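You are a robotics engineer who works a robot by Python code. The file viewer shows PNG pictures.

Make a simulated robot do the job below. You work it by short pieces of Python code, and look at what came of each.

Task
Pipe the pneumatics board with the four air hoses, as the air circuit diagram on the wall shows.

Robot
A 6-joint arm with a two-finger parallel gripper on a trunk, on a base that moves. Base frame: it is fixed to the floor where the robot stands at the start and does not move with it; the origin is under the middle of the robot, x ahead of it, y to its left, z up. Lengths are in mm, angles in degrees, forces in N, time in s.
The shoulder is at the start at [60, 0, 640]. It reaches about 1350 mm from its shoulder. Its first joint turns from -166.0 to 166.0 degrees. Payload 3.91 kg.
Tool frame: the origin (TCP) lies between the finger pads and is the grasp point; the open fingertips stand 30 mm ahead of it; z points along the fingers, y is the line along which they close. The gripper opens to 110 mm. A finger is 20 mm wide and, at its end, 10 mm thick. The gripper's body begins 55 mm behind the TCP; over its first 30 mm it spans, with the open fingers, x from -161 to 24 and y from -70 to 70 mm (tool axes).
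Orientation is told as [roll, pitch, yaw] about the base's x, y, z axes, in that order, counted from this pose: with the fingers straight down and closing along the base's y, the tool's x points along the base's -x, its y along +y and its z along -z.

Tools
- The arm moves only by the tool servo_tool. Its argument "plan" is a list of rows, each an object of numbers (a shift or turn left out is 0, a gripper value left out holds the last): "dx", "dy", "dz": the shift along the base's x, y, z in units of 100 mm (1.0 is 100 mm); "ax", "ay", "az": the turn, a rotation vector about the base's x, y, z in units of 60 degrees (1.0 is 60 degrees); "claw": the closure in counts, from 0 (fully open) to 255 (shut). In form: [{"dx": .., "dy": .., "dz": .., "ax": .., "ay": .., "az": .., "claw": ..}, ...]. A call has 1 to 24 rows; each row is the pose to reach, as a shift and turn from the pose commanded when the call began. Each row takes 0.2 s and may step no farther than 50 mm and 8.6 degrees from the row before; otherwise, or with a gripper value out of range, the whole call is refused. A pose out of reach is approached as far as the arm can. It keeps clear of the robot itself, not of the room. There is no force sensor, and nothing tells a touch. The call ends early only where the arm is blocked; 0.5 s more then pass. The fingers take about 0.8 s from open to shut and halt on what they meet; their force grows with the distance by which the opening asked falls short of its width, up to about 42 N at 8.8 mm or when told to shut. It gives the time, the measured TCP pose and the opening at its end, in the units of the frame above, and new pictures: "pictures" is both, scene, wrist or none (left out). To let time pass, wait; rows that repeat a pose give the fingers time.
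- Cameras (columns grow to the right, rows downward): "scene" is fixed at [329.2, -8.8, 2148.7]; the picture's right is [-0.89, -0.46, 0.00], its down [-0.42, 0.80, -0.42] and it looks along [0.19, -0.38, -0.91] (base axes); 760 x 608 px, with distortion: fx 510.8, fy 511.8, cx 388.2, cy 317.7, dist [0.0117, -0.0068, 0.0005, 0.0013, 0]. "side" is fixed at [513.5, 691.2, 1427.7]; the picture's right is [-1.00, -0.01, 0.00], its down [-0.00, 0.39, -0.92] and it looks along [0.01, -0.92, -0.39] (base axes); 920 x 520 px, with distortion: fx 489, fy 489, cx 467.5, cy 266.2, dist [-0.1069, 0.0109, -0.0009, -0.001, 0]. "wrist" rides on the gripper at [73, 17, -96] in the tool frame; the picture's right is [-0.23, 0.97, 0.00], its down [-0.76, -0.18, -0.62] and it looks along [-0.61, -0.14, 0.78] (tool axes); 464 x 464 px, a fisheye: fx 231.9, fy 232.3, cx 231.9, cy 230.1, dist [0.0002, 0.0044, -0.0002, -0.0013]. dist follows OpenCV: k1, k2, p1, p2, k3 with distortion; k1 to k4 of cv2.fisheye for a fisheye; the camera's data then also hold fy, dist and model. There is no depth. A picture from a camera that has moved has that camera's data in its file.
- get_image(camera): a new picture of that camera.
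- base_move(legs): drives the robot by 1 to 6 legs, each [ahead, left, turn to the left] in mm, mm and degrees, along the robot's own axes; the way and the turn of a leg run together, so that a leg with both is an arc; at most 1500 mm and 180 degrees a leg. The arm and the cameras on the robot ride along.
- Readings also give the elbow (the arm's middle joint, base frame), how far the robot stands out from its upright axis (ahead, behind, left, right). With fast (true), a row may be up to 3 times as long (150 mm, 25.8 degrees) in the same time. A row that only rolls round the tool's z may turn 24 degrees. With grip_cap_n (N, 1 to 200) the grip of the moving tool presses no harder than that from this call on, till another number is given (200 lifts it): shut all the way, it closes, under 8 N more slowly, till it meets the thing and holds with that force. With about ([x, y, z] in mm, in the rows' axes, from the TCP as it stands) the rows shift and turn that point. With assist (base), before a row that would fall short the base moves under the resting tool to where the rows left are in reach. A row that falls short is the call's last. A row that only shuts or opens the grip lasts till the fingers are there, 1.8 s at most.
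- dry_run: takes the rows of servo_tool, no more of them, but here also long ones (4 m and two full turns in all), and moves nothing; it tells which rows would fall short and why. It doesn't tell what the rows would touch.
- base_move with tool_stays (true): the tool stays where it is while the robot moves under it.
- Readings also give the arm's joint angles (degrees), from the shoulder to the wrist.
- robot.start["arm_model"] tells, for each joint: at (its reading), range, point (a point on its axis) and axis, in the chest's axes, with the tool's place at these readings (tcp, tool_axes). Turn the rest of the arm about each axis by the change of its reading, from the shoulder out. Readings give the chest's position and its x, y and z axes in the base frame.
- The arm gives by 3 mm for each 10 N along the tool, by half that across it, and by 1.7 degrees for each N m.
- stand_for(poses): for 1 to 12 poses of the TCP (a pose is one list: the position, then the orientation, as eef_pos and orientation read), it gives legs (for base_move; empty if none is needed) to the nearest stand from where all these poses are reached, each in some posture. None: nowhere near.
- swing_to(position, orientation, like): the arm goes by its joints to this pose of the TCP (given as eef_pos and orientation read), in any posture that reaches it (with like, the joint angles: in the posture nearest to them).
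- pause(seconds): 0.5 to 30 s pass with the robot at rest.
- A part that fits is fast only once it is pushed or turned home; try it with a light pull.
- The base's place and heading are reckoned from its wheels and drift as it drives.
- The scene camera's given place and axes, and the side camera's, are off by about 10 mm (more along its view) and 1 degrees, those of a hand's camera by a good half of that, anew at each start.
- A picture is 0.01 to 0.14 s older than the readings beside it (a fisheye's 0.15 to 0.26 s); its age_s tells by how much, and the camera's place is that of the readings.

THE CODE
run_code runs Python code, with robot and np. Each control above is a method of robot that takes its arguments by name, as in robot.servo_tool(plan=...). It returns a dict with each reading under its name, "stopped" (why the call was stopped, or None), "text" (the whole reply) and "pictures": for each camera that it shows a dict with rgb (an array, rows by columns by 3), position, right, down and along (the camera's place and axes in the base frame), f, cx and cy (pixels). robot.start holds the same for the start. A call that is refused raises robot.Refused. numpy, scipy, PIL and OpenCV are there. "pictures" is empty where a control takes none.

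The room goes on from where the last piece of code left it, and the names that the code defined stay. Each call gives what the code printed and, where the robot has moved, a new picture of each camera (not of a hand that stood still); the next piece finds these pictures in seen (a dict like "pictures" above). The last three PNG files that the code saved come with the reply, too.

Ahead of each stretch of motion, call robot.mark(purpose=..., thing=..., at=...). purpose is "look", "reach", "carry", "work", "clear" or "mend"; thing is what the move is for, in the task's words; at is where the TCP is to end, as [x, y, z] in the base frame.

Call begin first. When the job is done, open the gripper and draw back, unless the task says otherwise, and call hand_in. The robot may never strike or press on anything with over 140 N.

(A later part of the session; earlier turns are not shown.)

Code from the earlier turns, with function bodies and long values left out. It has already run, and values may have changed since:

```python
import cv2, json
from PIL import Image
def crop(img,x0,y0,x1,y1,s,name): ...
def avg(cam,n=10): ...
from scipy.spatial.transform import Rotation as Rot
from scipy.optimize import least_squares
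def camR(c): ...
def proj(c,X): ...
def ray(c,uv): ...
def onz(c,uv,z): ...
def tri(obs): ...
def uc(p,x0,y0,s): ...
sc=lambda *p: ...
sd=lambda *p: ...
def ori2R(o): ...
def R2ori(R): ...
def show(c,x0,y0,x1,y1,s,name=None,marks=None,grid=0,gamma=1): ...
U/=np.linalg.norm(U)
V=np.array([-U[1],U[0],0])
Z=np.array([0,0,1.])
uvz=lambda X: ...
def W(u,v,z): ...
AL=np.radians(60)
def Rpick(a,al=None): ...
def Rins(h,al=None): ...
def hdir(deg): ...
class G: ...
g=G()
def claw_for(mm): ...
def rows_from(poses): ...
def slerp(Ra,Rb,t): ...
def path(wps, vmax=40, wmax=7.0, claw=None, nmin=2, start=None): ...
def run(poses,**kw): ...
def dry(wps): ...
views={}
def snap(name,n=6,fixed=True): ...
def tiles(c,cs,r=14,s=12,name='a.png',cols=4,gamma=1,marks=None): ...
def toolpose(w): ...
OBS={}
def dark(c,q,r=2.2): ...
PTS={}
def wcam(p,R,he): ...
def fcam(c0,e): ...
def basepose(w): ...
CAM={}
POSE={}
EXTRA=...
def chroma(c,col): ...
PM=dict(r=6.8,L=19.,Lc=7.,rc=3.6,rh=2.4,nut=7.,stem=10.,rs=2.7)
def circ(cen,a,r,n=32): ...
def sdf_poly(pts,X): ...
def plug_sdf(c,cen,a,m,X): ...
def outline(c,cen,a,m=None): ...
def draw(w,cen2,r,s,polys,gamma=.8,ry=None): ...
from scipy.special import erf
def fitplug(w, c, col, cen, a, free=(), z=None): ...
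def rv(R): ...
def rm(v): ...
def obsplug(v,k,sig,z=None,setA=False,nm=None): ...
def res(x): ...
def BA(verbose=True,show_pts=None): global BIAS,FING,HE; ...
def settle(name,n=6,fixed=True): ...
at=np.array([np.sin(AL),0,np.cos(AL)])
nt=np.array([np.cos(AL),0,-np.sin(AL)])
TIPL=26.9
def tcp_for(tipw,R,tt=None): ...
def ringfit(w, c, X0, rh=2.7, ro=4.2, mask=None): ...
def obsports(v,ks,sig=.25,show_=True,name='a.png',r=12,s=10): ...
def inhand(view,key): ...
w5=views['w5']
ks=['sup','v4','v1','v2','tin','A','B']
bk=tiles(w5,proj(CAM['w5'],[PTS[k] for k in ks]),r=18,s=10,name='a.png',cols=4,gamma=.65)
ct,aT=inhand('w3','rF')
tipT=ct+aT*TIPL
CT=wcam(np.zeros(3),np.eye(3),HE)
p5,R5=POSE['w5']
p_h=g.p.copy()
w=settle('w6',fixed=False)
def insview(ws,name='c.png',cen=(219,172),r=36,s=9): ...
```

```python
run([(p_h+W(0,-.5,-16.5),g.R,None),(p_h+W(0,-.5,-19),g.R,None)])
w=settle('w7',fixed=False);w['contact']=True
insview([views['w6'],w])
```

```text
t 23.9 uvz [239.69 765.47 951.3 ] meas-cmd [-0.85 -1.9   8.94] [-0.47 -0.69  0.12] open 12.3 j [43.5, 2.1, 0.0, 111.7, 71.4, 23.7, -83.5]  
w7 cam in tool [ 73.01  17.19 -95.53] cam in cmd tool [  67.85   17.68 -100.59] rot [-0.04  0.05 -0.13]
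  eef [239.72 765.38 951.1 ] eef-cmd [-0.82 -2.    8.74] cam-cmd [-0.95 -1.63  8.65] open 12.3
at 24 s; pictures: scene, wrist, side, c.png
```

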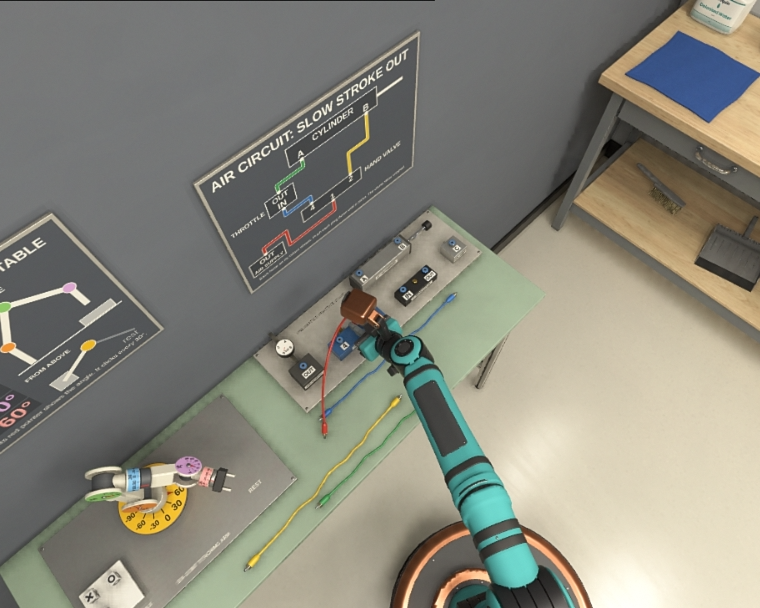

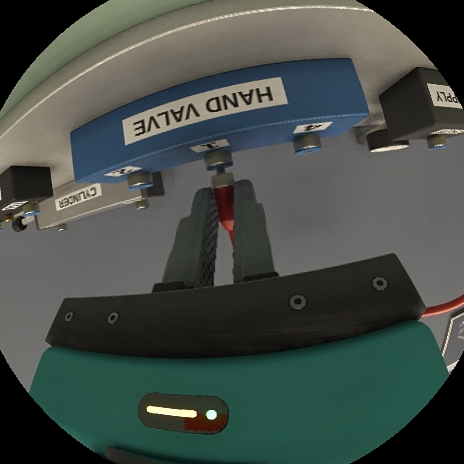

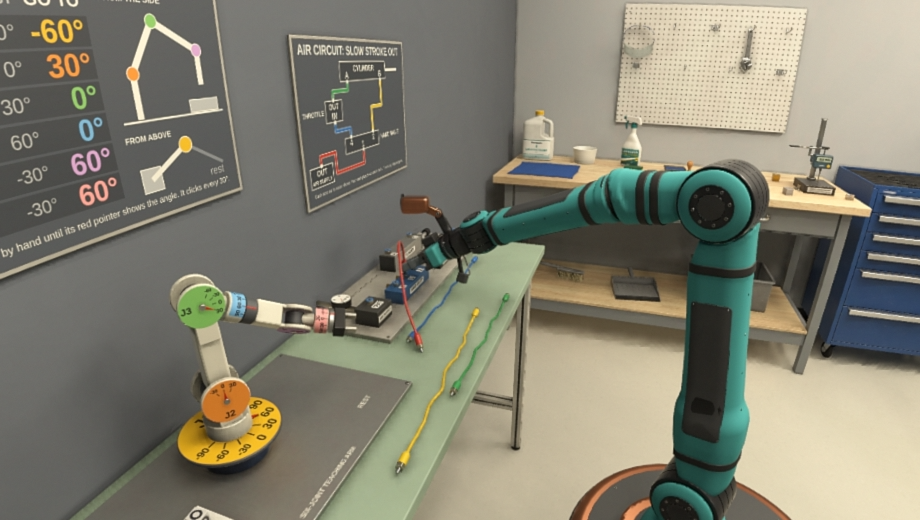

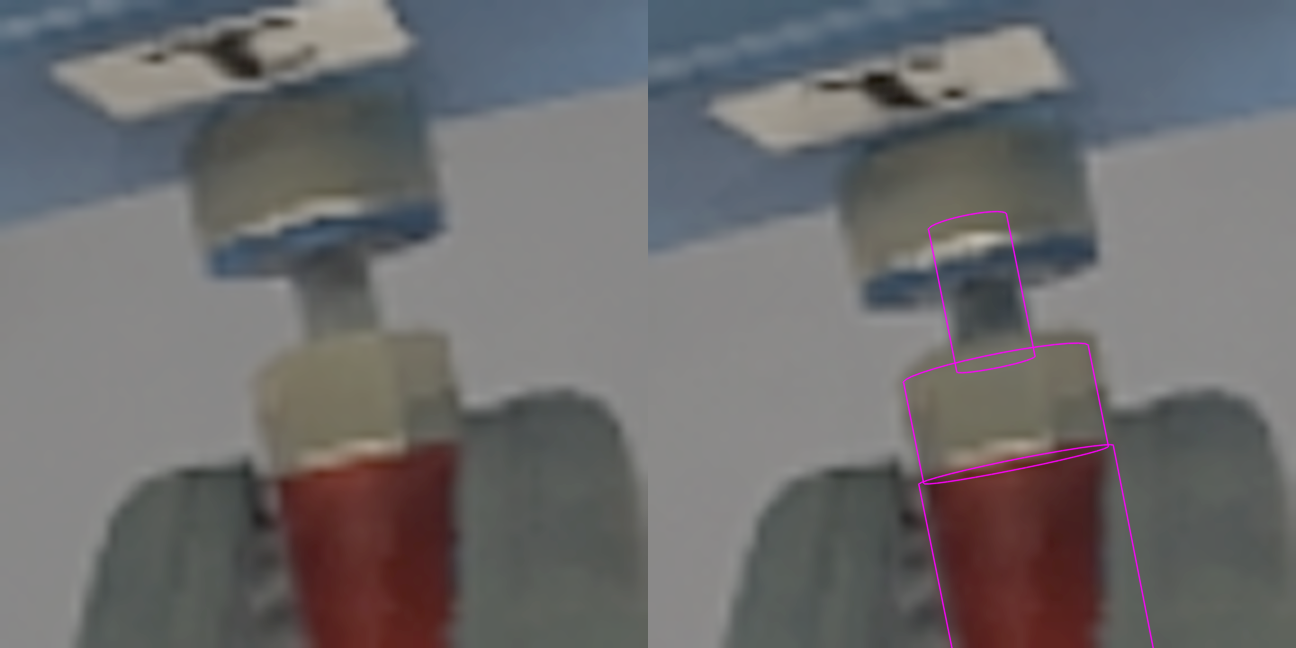

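```python
run([(p_h+W(0,-.5,-21.5),g.R,None),(p_h+W(0,-.5,-23.5),g.R,None)])
w=settle('w8',fixed=False);w['contact']=True
insview([views['w7'],w])
```

```text
t 25.1 uvz [239.85 765.63 945.9 ] meas-cmd [-0.69 -1.75  8.04] [-0.47 -0.69  0.12] open 12.3 j [43.5, 2.2, 0.0, 112.0, 72.5, 23.6, -84.5]  
w8 cam in tool [ 72.99  15.52 -95.9 ] cam in cmd tool [  68.4    15.88 -100.35] rot [-0.09  0.02 -0.19]
  eef [239.85 765.63 945.8 ] eef-cmd [-0.69 -1.75  7.94] cam-cmd [ 1.01 -1.7   7.98] open 12.3
at 26 s; pictures: scene, wrist, side, c.png
```

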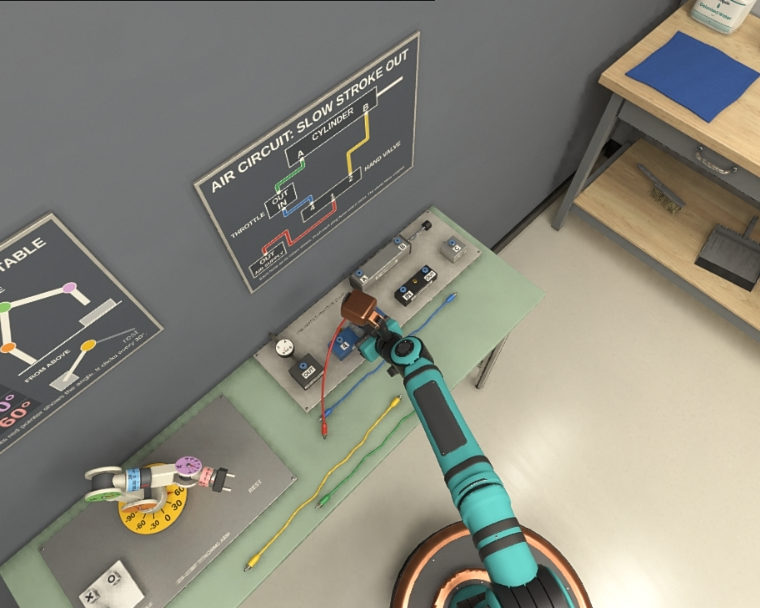

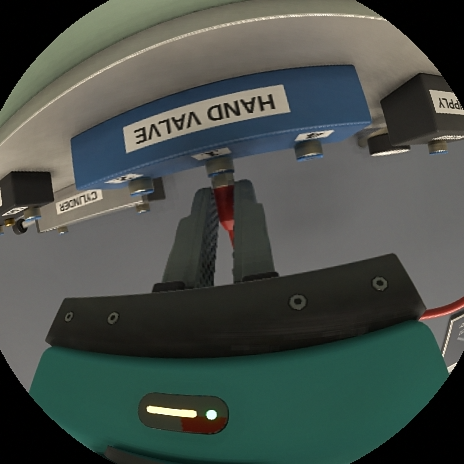

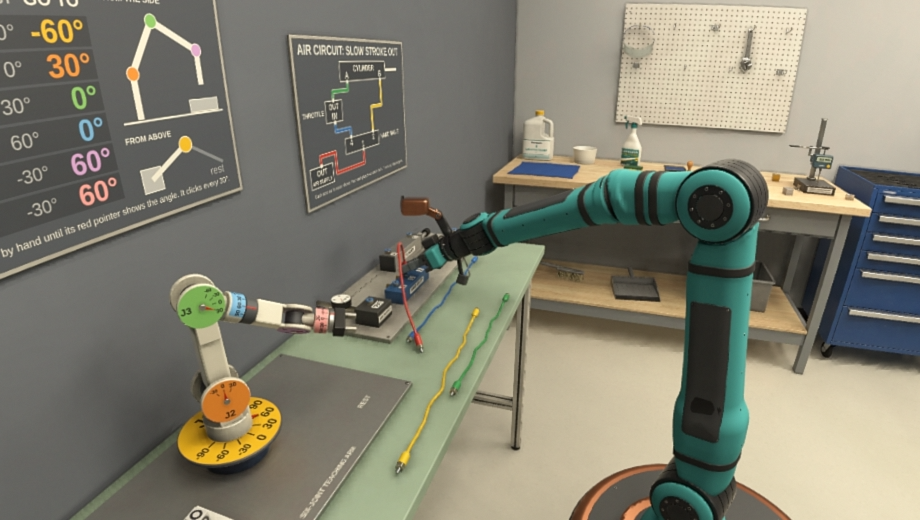

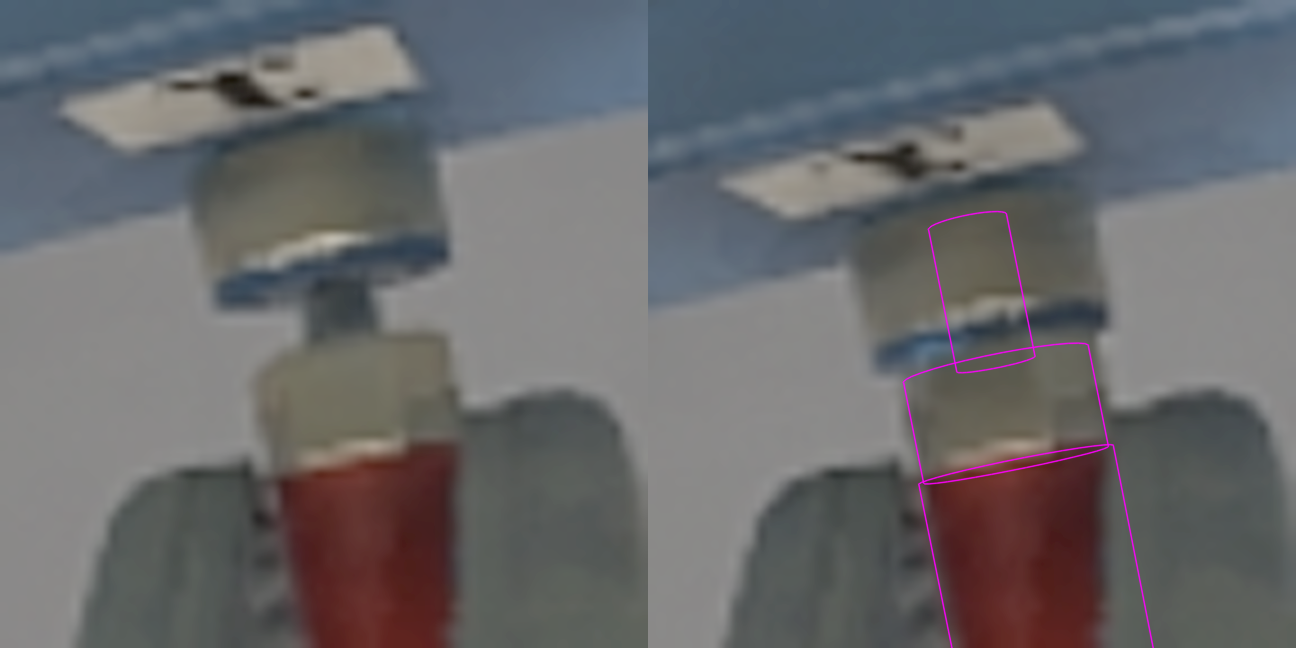

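```python
run([(p_h+W(0,-.5,-19),g.R,None),(p_h+W(0,-.5,-15.3),g.R,None)])
w=settle('w9',fixed=False);w['contact']=True
insview([views['w8'],w])
```

```text
t 26.4 uvz [239.79 766.13 946.2 ] meas-cmd [-0.74 -1.24  0.14] [-0.21  0.17 -0.07] open 12.3 j [43.4, 2.1, 0.0, 111.7, 69.7, 23.7, -81.8]  
w9 cam in tool [ 73.    16.33 -95.79] cam in cmd tool [ 73.59  17.04 -96.93] rot [-0.1  -0.11 -0.08]
  eef [239.7 766.1 946.2] eef-cmd [-0.84 -1.27  0.14] cam-cmd [-0.08 -1.09 -0.13] open 12.3
at 27 s; pictures: scene, wrist, side, c.png
```

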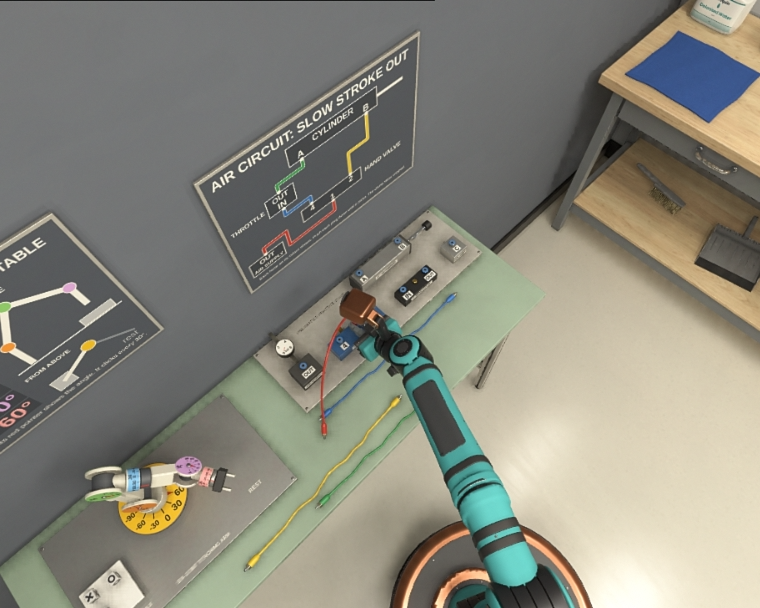

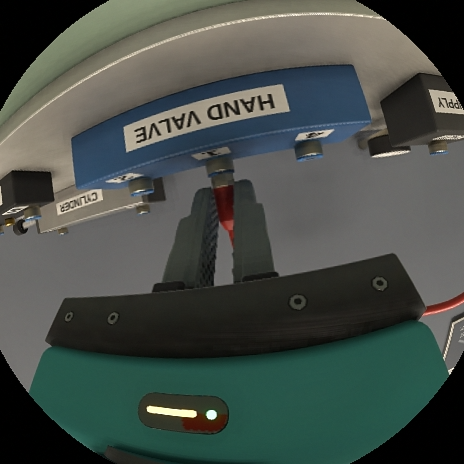

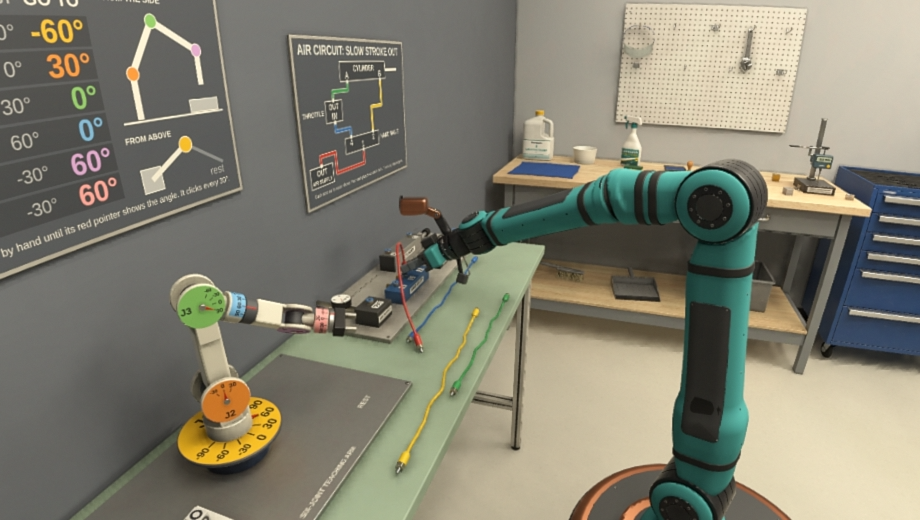

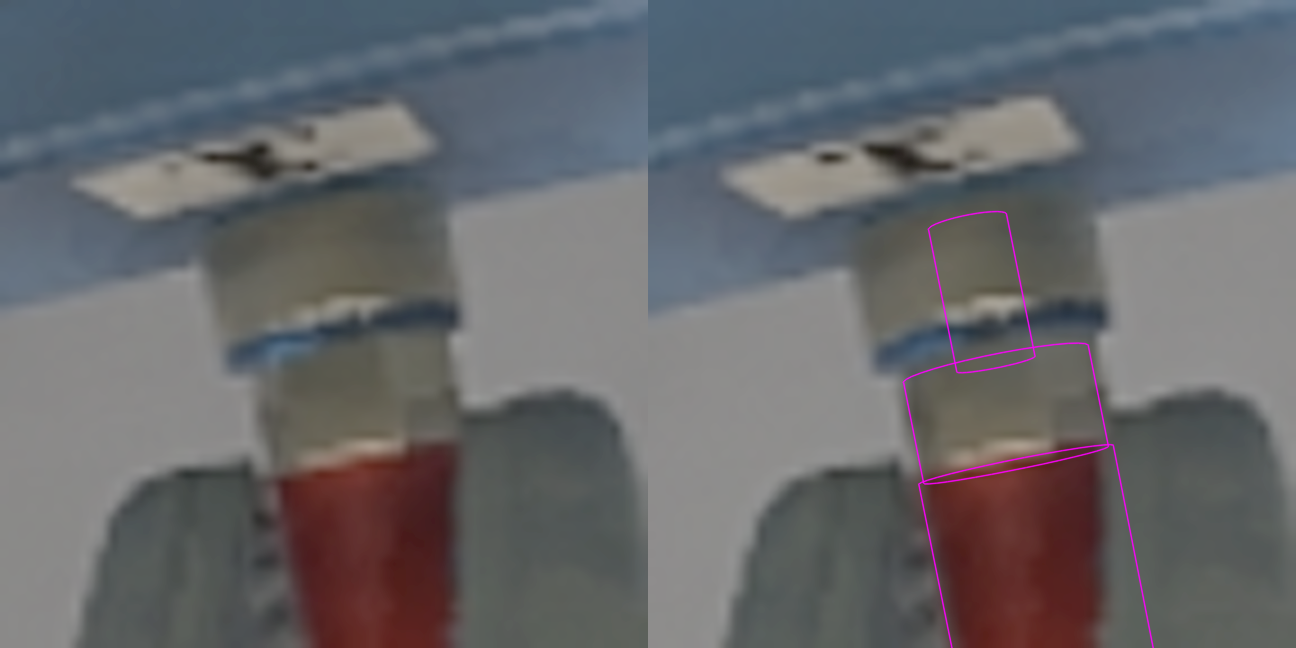

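```python
S1=avg('scene',8);D1=avg('side',8)
a=show(S1,305,400,350,450,16);b=show(D1,395,312,440,362,16)
Image.fromarray(np.hstack([a,b])).save('a.png')
def ortho(w,c,u0,u1,v0,v1,z,s=3,name=None,gamma=1):
    us,vs_=np.meshgrid(np.arange(u0,u1,1/s),np.arange(v1,v0,-1/s))
    X=us[...,None]*U+vs_[...,None]*V+z*Z;q=proj(c,X.reshape(-1,3)).astype(np.float32)
    im=cv2.remap(w['rgb'],q[:,0].reshape(us.shape),q[:,1].reshape(us.shape),cv2.INTER_CUBIC)
    if gamma!=1: im=(255*(im/255.)**gamma).astype(np.uint8)
    for u in range(int(np.ceil(u0/50)*50),int(u1),50):
        cv2.line(im,(int((u-u0)*s),0),(int((u-u0)*s),10),(255,255,0));cv2.putText(im,str(u),(int((u-u0)*s)-12,24),0,.45,(255,255,0))
    for v in range(int(np.ceil(v0/50)*50),int(v1),50):
        cv2.line(im,(0,int((v1-v)*s)),(10,int((v1-v)*s)),(255,255,0));cv2.putText(im,str(v),(12,int((v1-v)*s)+4),0,.45,(255,255,0))
    if name: Image.fromarray(im).save(name)
    return im
ortho(S1,CAM['S'],-150,300,490,900,866.7,3,'b.png');
```

```text
at 27 s; pictures: a.png, b.png
```

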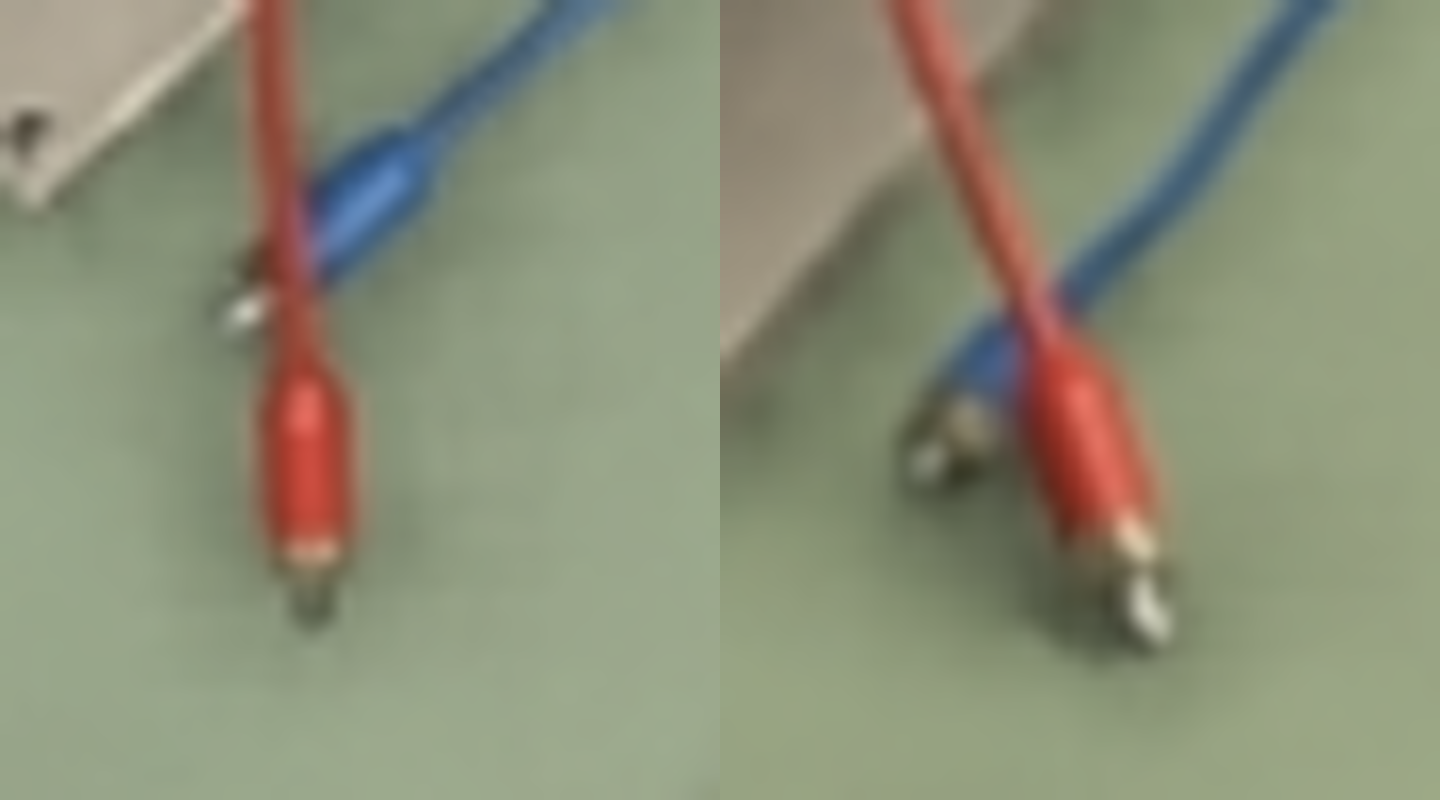

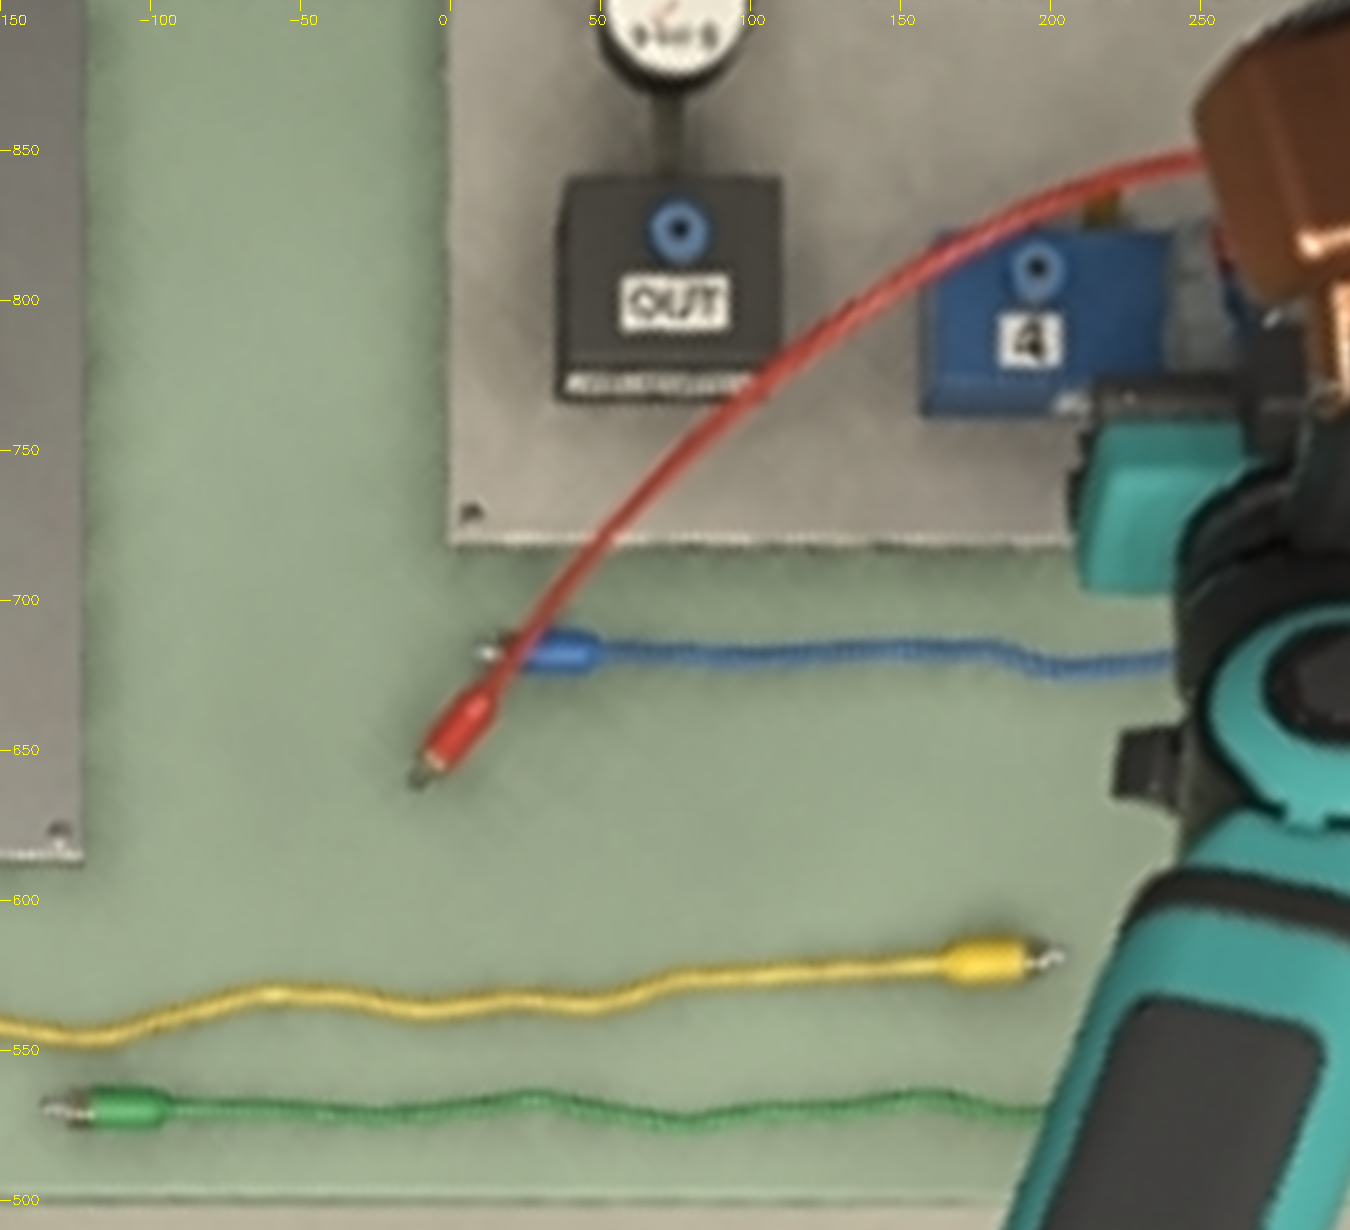

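```python
def avec(th,ph): return np.array([np.cos(th)*np.cos(ph),np.sin(th)*np.cos(ph),-np.sin(ph)])
def hp(a): return round(float(np.degrees(np.arctan2(a@V,a@U))),1),round(float(np.degrees(-np.arcsin(a[2]))),1)
ZT=860.0
def lowest(cen,a):
    s=-a[2];c=np.sqrt(1-s*s);L=PM['L']/2
    return cen[2]+min(-s*(L+7.5)-6.5*c,s*L-6.7*c,-s*(TIPL-2.7)-2.7)
def fitplug3(vw,col,cen,a,table=0,prior=None,masks=None):
    # vw: list of (picture, camera, weight)
    x=np.r_[cen,np.arctan2(a[1],a[0])*20,-np.arcsin(a[2])*20];chs=[chroma(w,col) for w,_,_ in vw]
    for band,sg in((7,2.5),(4,1.2),(3,.9)):
        cen=x[:3];a=avec(x[3]/20,x[4]/20);dat=[]
        for (w,c,wt),ch in zip(vw,chs):
            q=proj(c,cen)[0];ys,xs=np.mgrid[max(0,int(q[1])-45):min(ch.shape[0],int(q[1])+45),max(0,int(q[0])-45):min(ch.shape[1],int(q[0])+45)]
            X=np.stack([xs.ravel(),ys.ravel()],1).astype(float);val=ch[ys.ravel(),xs.ravel()]
            d=plug_sdf(c,cen,a,PM,X);qb=proj(c,cen-a*(PM['L']/2+PM['Lc']+5))[0];dirn=(q-qb)/np.linalg.norm(q-qb)
            sel=(d<band)&((X-qb)@dirn>0);X=X[sel];val=val[sel];d=d[sel]
            hi=np.median(val[d<-1]) if (d<-1).sum()>3 else val.max();lo=np.median(val[d>1.5]);dat.append((c,X,np.clip((val-lo)/(hi-lo),0,1),wt))
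        def res(x):
            aa=avec(x[3]/20,x[4]/20)
            r=[wt*(.5-.5*erf(plug_sdf(c,x[:3],aa,PM,X)/sg/1.414)-al) for c,X,al,wt in dat]
            if table: r.append([table*(lowest(x[:3],aa)-ZT)])
            if prior: r.append(prior(x[:3],aa))
            return np.concatenate(r)
        s=least_squares(res,x,jac='3-point');x=s.x
    cen=x[:3];a=avec(x[3]/20,x[4]/20)
    print('plug',uvz(cen),'heading,pitch',hp(a),'lowest',round(lowest(cen,a),1),'rms',round(np.sqrt(np.mean(s.fun**2)),3))
    return cen,a
tp,_=tri([(CAM['S'],uc((313,628),305,400,16)),(CAM['D'],uc((1160-720,645),395,312,16))]);tl,_=tri([(CAM['S'],uc((298,350),305,400,16)),(CAM['D'],uc((1050-720,335),395,312,16))])
a=(tp-tl)/np.linalg.norm(tp-tl);print(uvz(tp),uvz(tl),hp(a),np.linalg.norm(tp-tl))
cN,aN=fitplug3([(S1,CAM['S'],1),(D1,CAM['D'],1)],'r',tp-a*TIPL,a)
def trace(Sx,Dx,col,p,a,n=36,step=10,thr=None):
    cs=[(cv2.GaussianBlur(chroma(w,col),(0,0),.7),CAM[k]) for w,k in((Sx,'S'),(Dx,'D'))];pts=[p.copy()];d=a.copy()
    for i in range(n):
        e1=np.cross(d,[.1,.2,.97]);e1/=np.linalg.norm(e1);e2=np.cross(d,e1)
        aa,bb=np.meshgrid(np.linspace(-.5,.5,31),np.linspace(-.5,.5,31));Dn=d+aa.ravel()[:,None]*e1+bb.ravel()[:,None]*e2;Dn/=np.linalg.norm(Dn,axis=1)[:,None]
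        sc_=0
        for t in (1,1.7):
            for ch,c in cs:
                q=proj(c,pts[-1]+Dn*step*t).astype(np.float32);sc_=sc_+cv2.remap(ch,q[:,0][None],q[:,1][None],cv2.INTER_LINEAR)[0]
        k=np.argmax(sc_-.15*(aa.ravel()**2+bb.ravel()**2));d=Dn[k];pts.append(pts[-1]+d*step)
    return np.array(pts)
HR=trace(S1,D1,'r',cN-aN*17,-aN,n=28)
for p in HR[::2]: print(uvz(p))
Image.fromarray(np.hstack([show(S1,290,280,400,450,5,marks=proj(CAM['S'],HR)),show(D1,350,200,460,370,5,marks=proj(CAM['D'],HR))])).save('a.png')
```

```text
[-12.73 639.5  859.9 ] [ 12.69 665.39 888.38] (-134.5, 38.1) 46.12787825968756
plug [  2.84 655.85 876.72] heading,pitch (-133.5, 44.4) lowest 857.1 rms 0.087
[ 11.21 664.66 888.61]
[ 20.96 676.86 900.99]
[ 31.74 688.27 913.37]
[ 41.35 698.6  927.45]
[ 52.17 708.5  941.02]
[ 64.4  716.92 954.35]
[ 73.5  723.18 971.  ]
[ 85.84 730.82 984.69]
[ 99.13 738.04 997.67]
[ 113.43  745.37 1009.31]
[ 129.74  754.01 1016.92]
[ 147.25  762.09 1022.13]
[ 164.81  770.72 1018.52]
[ 180.35  778.8  1008.91]
[194.35 787.05 997.83]
at 27 s; pictures: a.png
```

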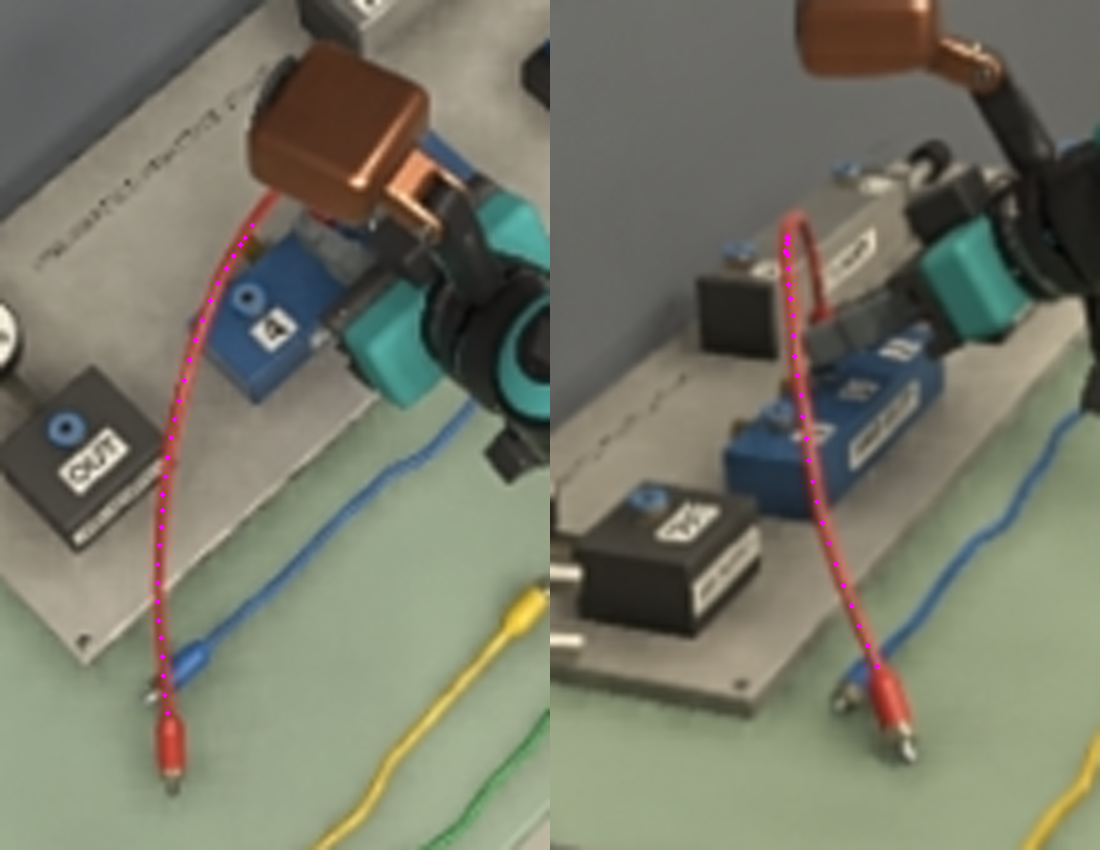

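```python
def boxpts(lo,hi,st=8):
    ax=[np.linspace(l,h,max(2,int(np.ceil((h-l)/st))+1)) for l,h in zip(lo,hi)]
    Gd=np.stack(np.meshgrid(*ax,indexing='ij'),-1).reshape(-1,3)
    return Gd[np.any(np.isclose(Gd,lo)|np.isclose(Gd,hi),1)]
def cappts(a,b,r,st=10):
    a=np.array(a,float);b=np.array(b,float);d=b-a;L=np.linalg.norm(d);d/=L
    return np.vstack([circ(a+d*t,d,r,max(8,int(6.28*r/st))) for t in np.linspace(0,L,max(2,int(L/st)+1))])
def handparts(op):
    H={}
    H['finger']=np.vstack([boxpts([-10,op/2,10],[10,op/2+10,30],5),boxpts([-10,op/2,-50],[10,op/2+16,10],5)]);H['finger']=np.vstack([H['finger'],H['finger']*[1,-1,1]])
    H['body']=np.vstack([boxpts([-24,-70,-100],[24,70,-55]),boxpts([-45,-25,-100],[-24,25,-62])])
    H['wrist']=np.vstack([cappts([0,0,-100],[0,0,-165],36),cappts([0,0,-165],[0,0,-250],52)])
    Ro=Rot.from_euler('y',-30,degrees=True).as_matrix()
    H['orange']=np.vstack([boxpts([-20,-27,-32],[20,27,32])@Ro.T+[-126,OY,-98],cappts([-105,OY,-122],[-82,OY,-141],10),cappts([-82,OY,-141],[-30,5,-138],10)])
    Rc=Rot.from_euler('y',-38,degrees=True).as_matrix()
    H['cam']=np.vstack([boxpts([-14,-14,-14],[14,14,14],7)@Rc.T+[82,24,-110],cappts([30,10,-135],[80,22,-118],6)])
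    return H
OY=22
def handw(p,R,op): return {k:p+v@R.T for k,v in handparts(op).items()}
ims=[]
for v in ['w4','w5']:
    w=views[v];p,R=POSE[v];Hw=handw(p,R,12)
    for cam,key in(('S','S'),('D','D')):
        q=proj(CAM[cam],p+R@[-30,0,-90])[0];polys=[cv2.convexHull(proj(CAM[cam],Hw[k][:n]).astype(np.float32))[:,0] for k,n in(('orange',len(boxpts([-20,-27,-32],[20,27,32]))),('cam',98),('body',9999),('finger',9999))]
        ims.append(draw(w[key],q,70,5,polys))
Image.fromarray(np.vstack([np.hstack(ims[:2]),np.hstack(ims[2:])])).save('a.png')
```

```text
at 27 s; pictures: a.png
```

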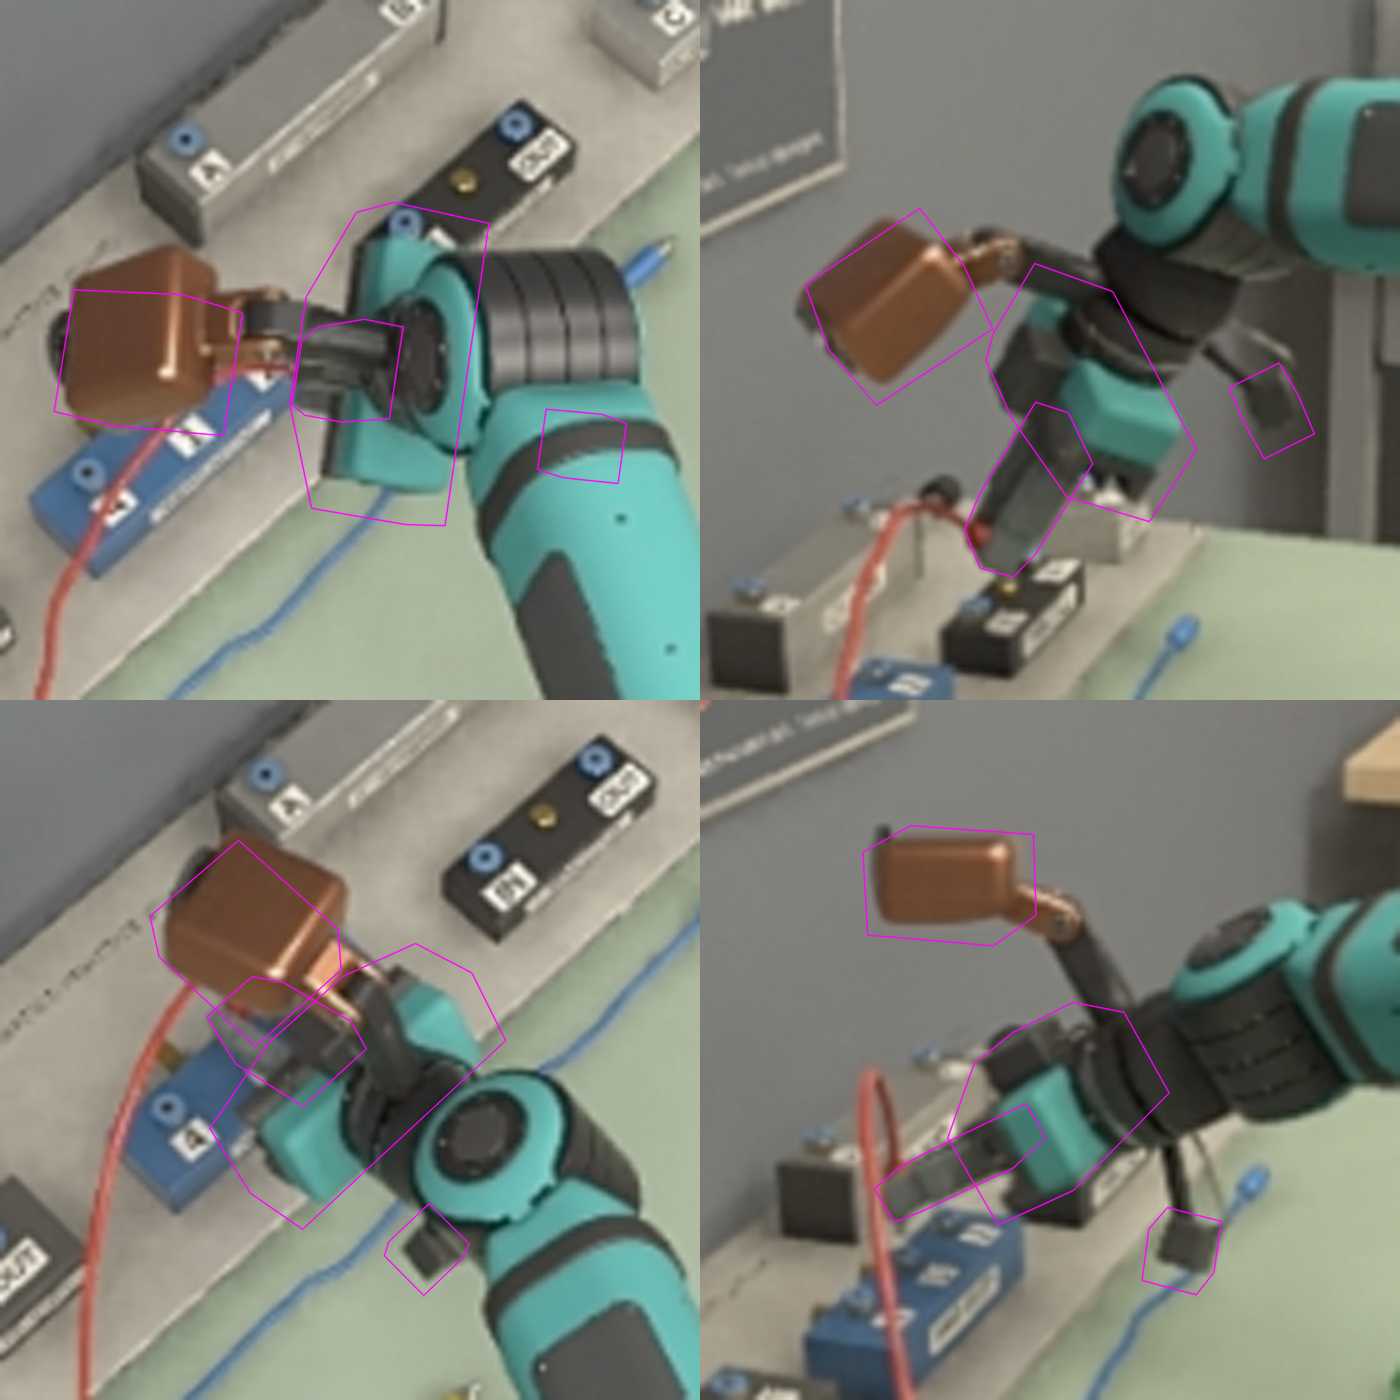

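```python
from scipy.spatial import cKDTree
import functools
@functools.lru_cache(None)
def handparts(op):
    H={}
    f=np.vstack([boxpts([-10,op/2,10],[10,op/2+10,30],4),boxpts([-10,op/2,-50],[10,op/2+16,10],5)]);H['finger']=np.vstack([f,f*[1,-1,1]])
    H['body']=np.vstack([boxpts([-24,-58,-100],[24,58,-55],6),boxpts([-42,-25,-100],[-24,25,-62],6)])
    H['wrist']=np.vstack([cappts([0,0,-100],[0,0,-165],36),cappts([0,0,-165],[0,0,-250],52)])
    Ro=Rot.from_euler('y',-30,degrees=True).as_matrix()
    H['orange']=np.vstack([boxpts([-18,-33,-29],[18,33,29],6)@Ro.T+[-128,14,-97],cappts([-105,14,-122],[-82,14,-141],10),cappts([-82,14,-141],[-30,5,-138],10)])
    Rc=Rot.from_euler('y',-38,degrees=True).as_matrix()
    H['cam']=np.vstack([boxpts([-13,-13,-13],[13,13,13],6)@Rc.T+[80,22,-107],cappts([30,10,-135],[80,22,-118],6)])
    return H
BOX={'table':([-900,500,800],[705,945,860]),'wall':([-900,940,0],[1500,1100,2000]),'board':([0,720,860],[681,938,868]),'supply':([33,757,860],[104,820,912]),'gauge':([45,856,860],[93,904,912]),
'valve':([156,755,860],[324,805,907]),'throttle':([392,750,860],[520,793,901]),'clamp':([592,750,860],[641,798,909]),'cyl':([335,862,860],[525,910,919]),'rod':([525,875,860],[632,899,908]),
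'plate':([-800,612,860],[-122,930,868]),'teach':([-600,630,990],[-200,760,1130])}
for k in ['sup','v4','v1','v2','tin','tout','A','B','C']:
    q=uvz(PTS[k]);BOX['p_'+k]=([q[0]-8,q[1]-8,860],[q[0]+8,q[1]+8,q[2]])
def plugged(k):
    q=uvz(PTS[k]);BOX['plug_'+k]=([q[0]-7,q[1]-7,q[2]],[q[0]+7,q[1]+7,q[2]+36])
HOSE={}
def dense(Pp,st=3):
    Pp=np.array(Pp);s=np.r_[0,np.cumsum(np.linalg.norm(np.diff(Pp,axis=0),axis=1))];t=np.arange(0,s[-1],st)
    return np.stack([np.interp(t,s,Pp[:,i]) for i in range(3)],1)
B3=np.array([U,V,Z])
def check(poses,op=None,lim=25,skip=(),start=None,tip=None):
    best={};prev=(g.p,g.R) if start is None else start;cl=g.claw
    trees={k:cKDTree(dense(v)) for k,v in HOSE.items()}
    for i,ps_ in enumerate(poses):
        p,R=ps_[:2]
        if len(ps_)>2 and ps_[2] is not None: cl=ps_[2]
        o=op if op is not None else max(12,round(110*(1-cl/255)))
        for t in (.34,.67,1):
            Hw=handw(prev[0]+(p-prev[0])*t+W(-.5,-.3,2.5),slerp(prev[1],R,t),int(o))
            if tip is not None: Hw['tip']=(prev[0]+(p-prev[0])*t+W(-.5,-.3,2.5)+slerp(prev[1],R,t)@tip)[None]
            for part,X in Hw.items():
                Q=X@B3.T
                for k,(lo,hi) in BOX.items():
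                    if k in skip: continue
                    e=np.maximum(np.array(lo)-Q,Q-np.array(hi));d=(np.linalg.norm(np.maximum(e,0),axis=1)+np.minimum(e.max(1),0)).min()
                    if d<best.get((part,k),(lim,))[0]: best[part,k]=(round(float(d),1),i)
                for k,tr in trees.items():
                    if k in skip: continue
                    d=tr.query(X)[0].min()-2.6
                    if d<best.get((part,k),(lim,))[0]: best[part,k]=(round(float(d),1),i)
        prev=(p,R)
    print('rows',len(poses),'near:',sorted([(v,k) for k,v in best.items()]))
def Rgrip(a,al=None,roll=0):
    al=AL if al is None else al
    a=a/np.linalg.norm(a);n=Z-a*a[2];n/=np.linalg.norm(n);n=Rot.from_rotvec(a*np.radians(roll)).apply(n)
    z=np.cos(al)*a-np.sin(al)*n;x=np.sin(al)*a+np.cos(al)*n
    return np.array([x,np.cross(z,x),z]).T
plugged('v1')
HOSE['red']=np.vstack([HR[:23],[W(170,772,1025),W(200,783,1022),W(225,790,1000),W(238,791,970),W(240,791,952)]])
HOSE['blue']=np.array([W(10,683,866),W(500,683,863),W(530,682,866)])
HOSE['yellow']=np.array([W(-335,546,866),W(-100,560,863),W(205,581,866)]);HOSE['green']=np.array([W(-135,531,866),W(305,530,866)])
aN=avec(np.arctan2(aN[1],aN[0]),np.radians(40));cN=cN+2*Z
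Rg=Rgrip(aN);pg=cN-Rg@(11.9*at-21*nt)-W(-.5,-.3,3);nN=Rg@nt
print(uvz(pg),uvz(nN))
ph=pg+nN*30+Z*15
rel=[(g.p-2.3*Z,g.R,claw_for(34))]
p1=rel[0][0]-g.R[:,2]*50
mid=(W(130,640,1000),slerp(g.R,Rg,.5))
ps=path([(p1,g.R),mid,(ph,Rg)],start=rel[0][:2])
check(rel+ps,op=34);check(path([(pg,Rg)],start=(ph,Rg)),op=34,start=(ph,Rg))
```

```text
[  0.33 652.97 899.46] [-0.44 -0.47  0.77]
rows 13 near: [((9.9, 1), ('finger', 'plug_v1')), ((10.9, 0), ('finger', 'p_v1')), ((15.6, 0), ('finger', 'valve')), ((15.7, 0), ('finger', 'red')), ((21.1, 0), ('finger', 'p_v4')), ((21.2, 0), ('finger', 'p_v2'))]
rows 3 near: [((-0.7, 2), ('orange', 'red')), ((10.7, 2), ('finger', 'table')), ((13.9, 2), ('finger', 'blue')), ((15.0, 2), ('finger', 'red'))]
at 27 s; pictures: none, as the robot has not moved
```

```python
robot.mark(purpose='clear',thing='red air hose plug in hand valve port 1',at=p1.tolist())
mid=(W(105,630,985),slerp(g.R,Rg,.62))
ps=path([(p1,g.R),mid],start=rel[0][:2]);check(rel+ps,op=34)
run(rel+[(rel[0][0],g.R,None)]+ps[:2])
robot.mark(purpose='reach',thing='red air hose, free plug',at=pg.tolist())
run(ps[2:])
w=settle('w10')
show(w,0,0,464,330,3,'a.png');
Image.fromarray(np.hstack([show(w['S'],290,280,400,450,5,marks=proj(CAM['S'],HR)),show(w['D'],350,200,460,370,5,marks=proj(CAM['D'],HR))])).save('b.png')
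```

```text
rows 10 near: [((9.9, 1), ('finger', 'plug_v1')), ((10.9, 0), ('finger', 'p_v1')), ((15.6, 0), ('finger', 'valve')), ((15.7, 0), ('finger', 'red')), ((21.1, 0), ('finger', 'p_v4')), ((21.2, 0), ('finger', 'p_v2'))]
t 28.5 uvz [240.01 717.77 972.2 ] meas-cmd [-0.25 -0.55  2.06] [-0.03  0.12  0.2 ] open 34.2 j [45.6, -2.7, 0.0, 114.0, 64.9, 26.8, -77.3]  
t 30.4 uvz [103.06 628.58 988.2 ] meas-cmd [-1.94 -1.42  3.2 ] [-0.12  0.05 -0.23] open 34.2 j [28.2, -10.6, 0.0, 112.1, -5.3, 49.4, 20.1]  
w10 cam in tool [ 72.56  14.17 -93.41] cam in cmd tool [ 73.01  15.44 -96.87] rot [-0.08  0.07 -0.11]
  eef [103.   628.77 988.  ] eef-cmd [-2.   -1.23  3.  ] cam-cmd [ 1.23 -0.97  0.92] open 34.2
at 31 s; pictures: scene, wrist, side, a.png, b.png
```

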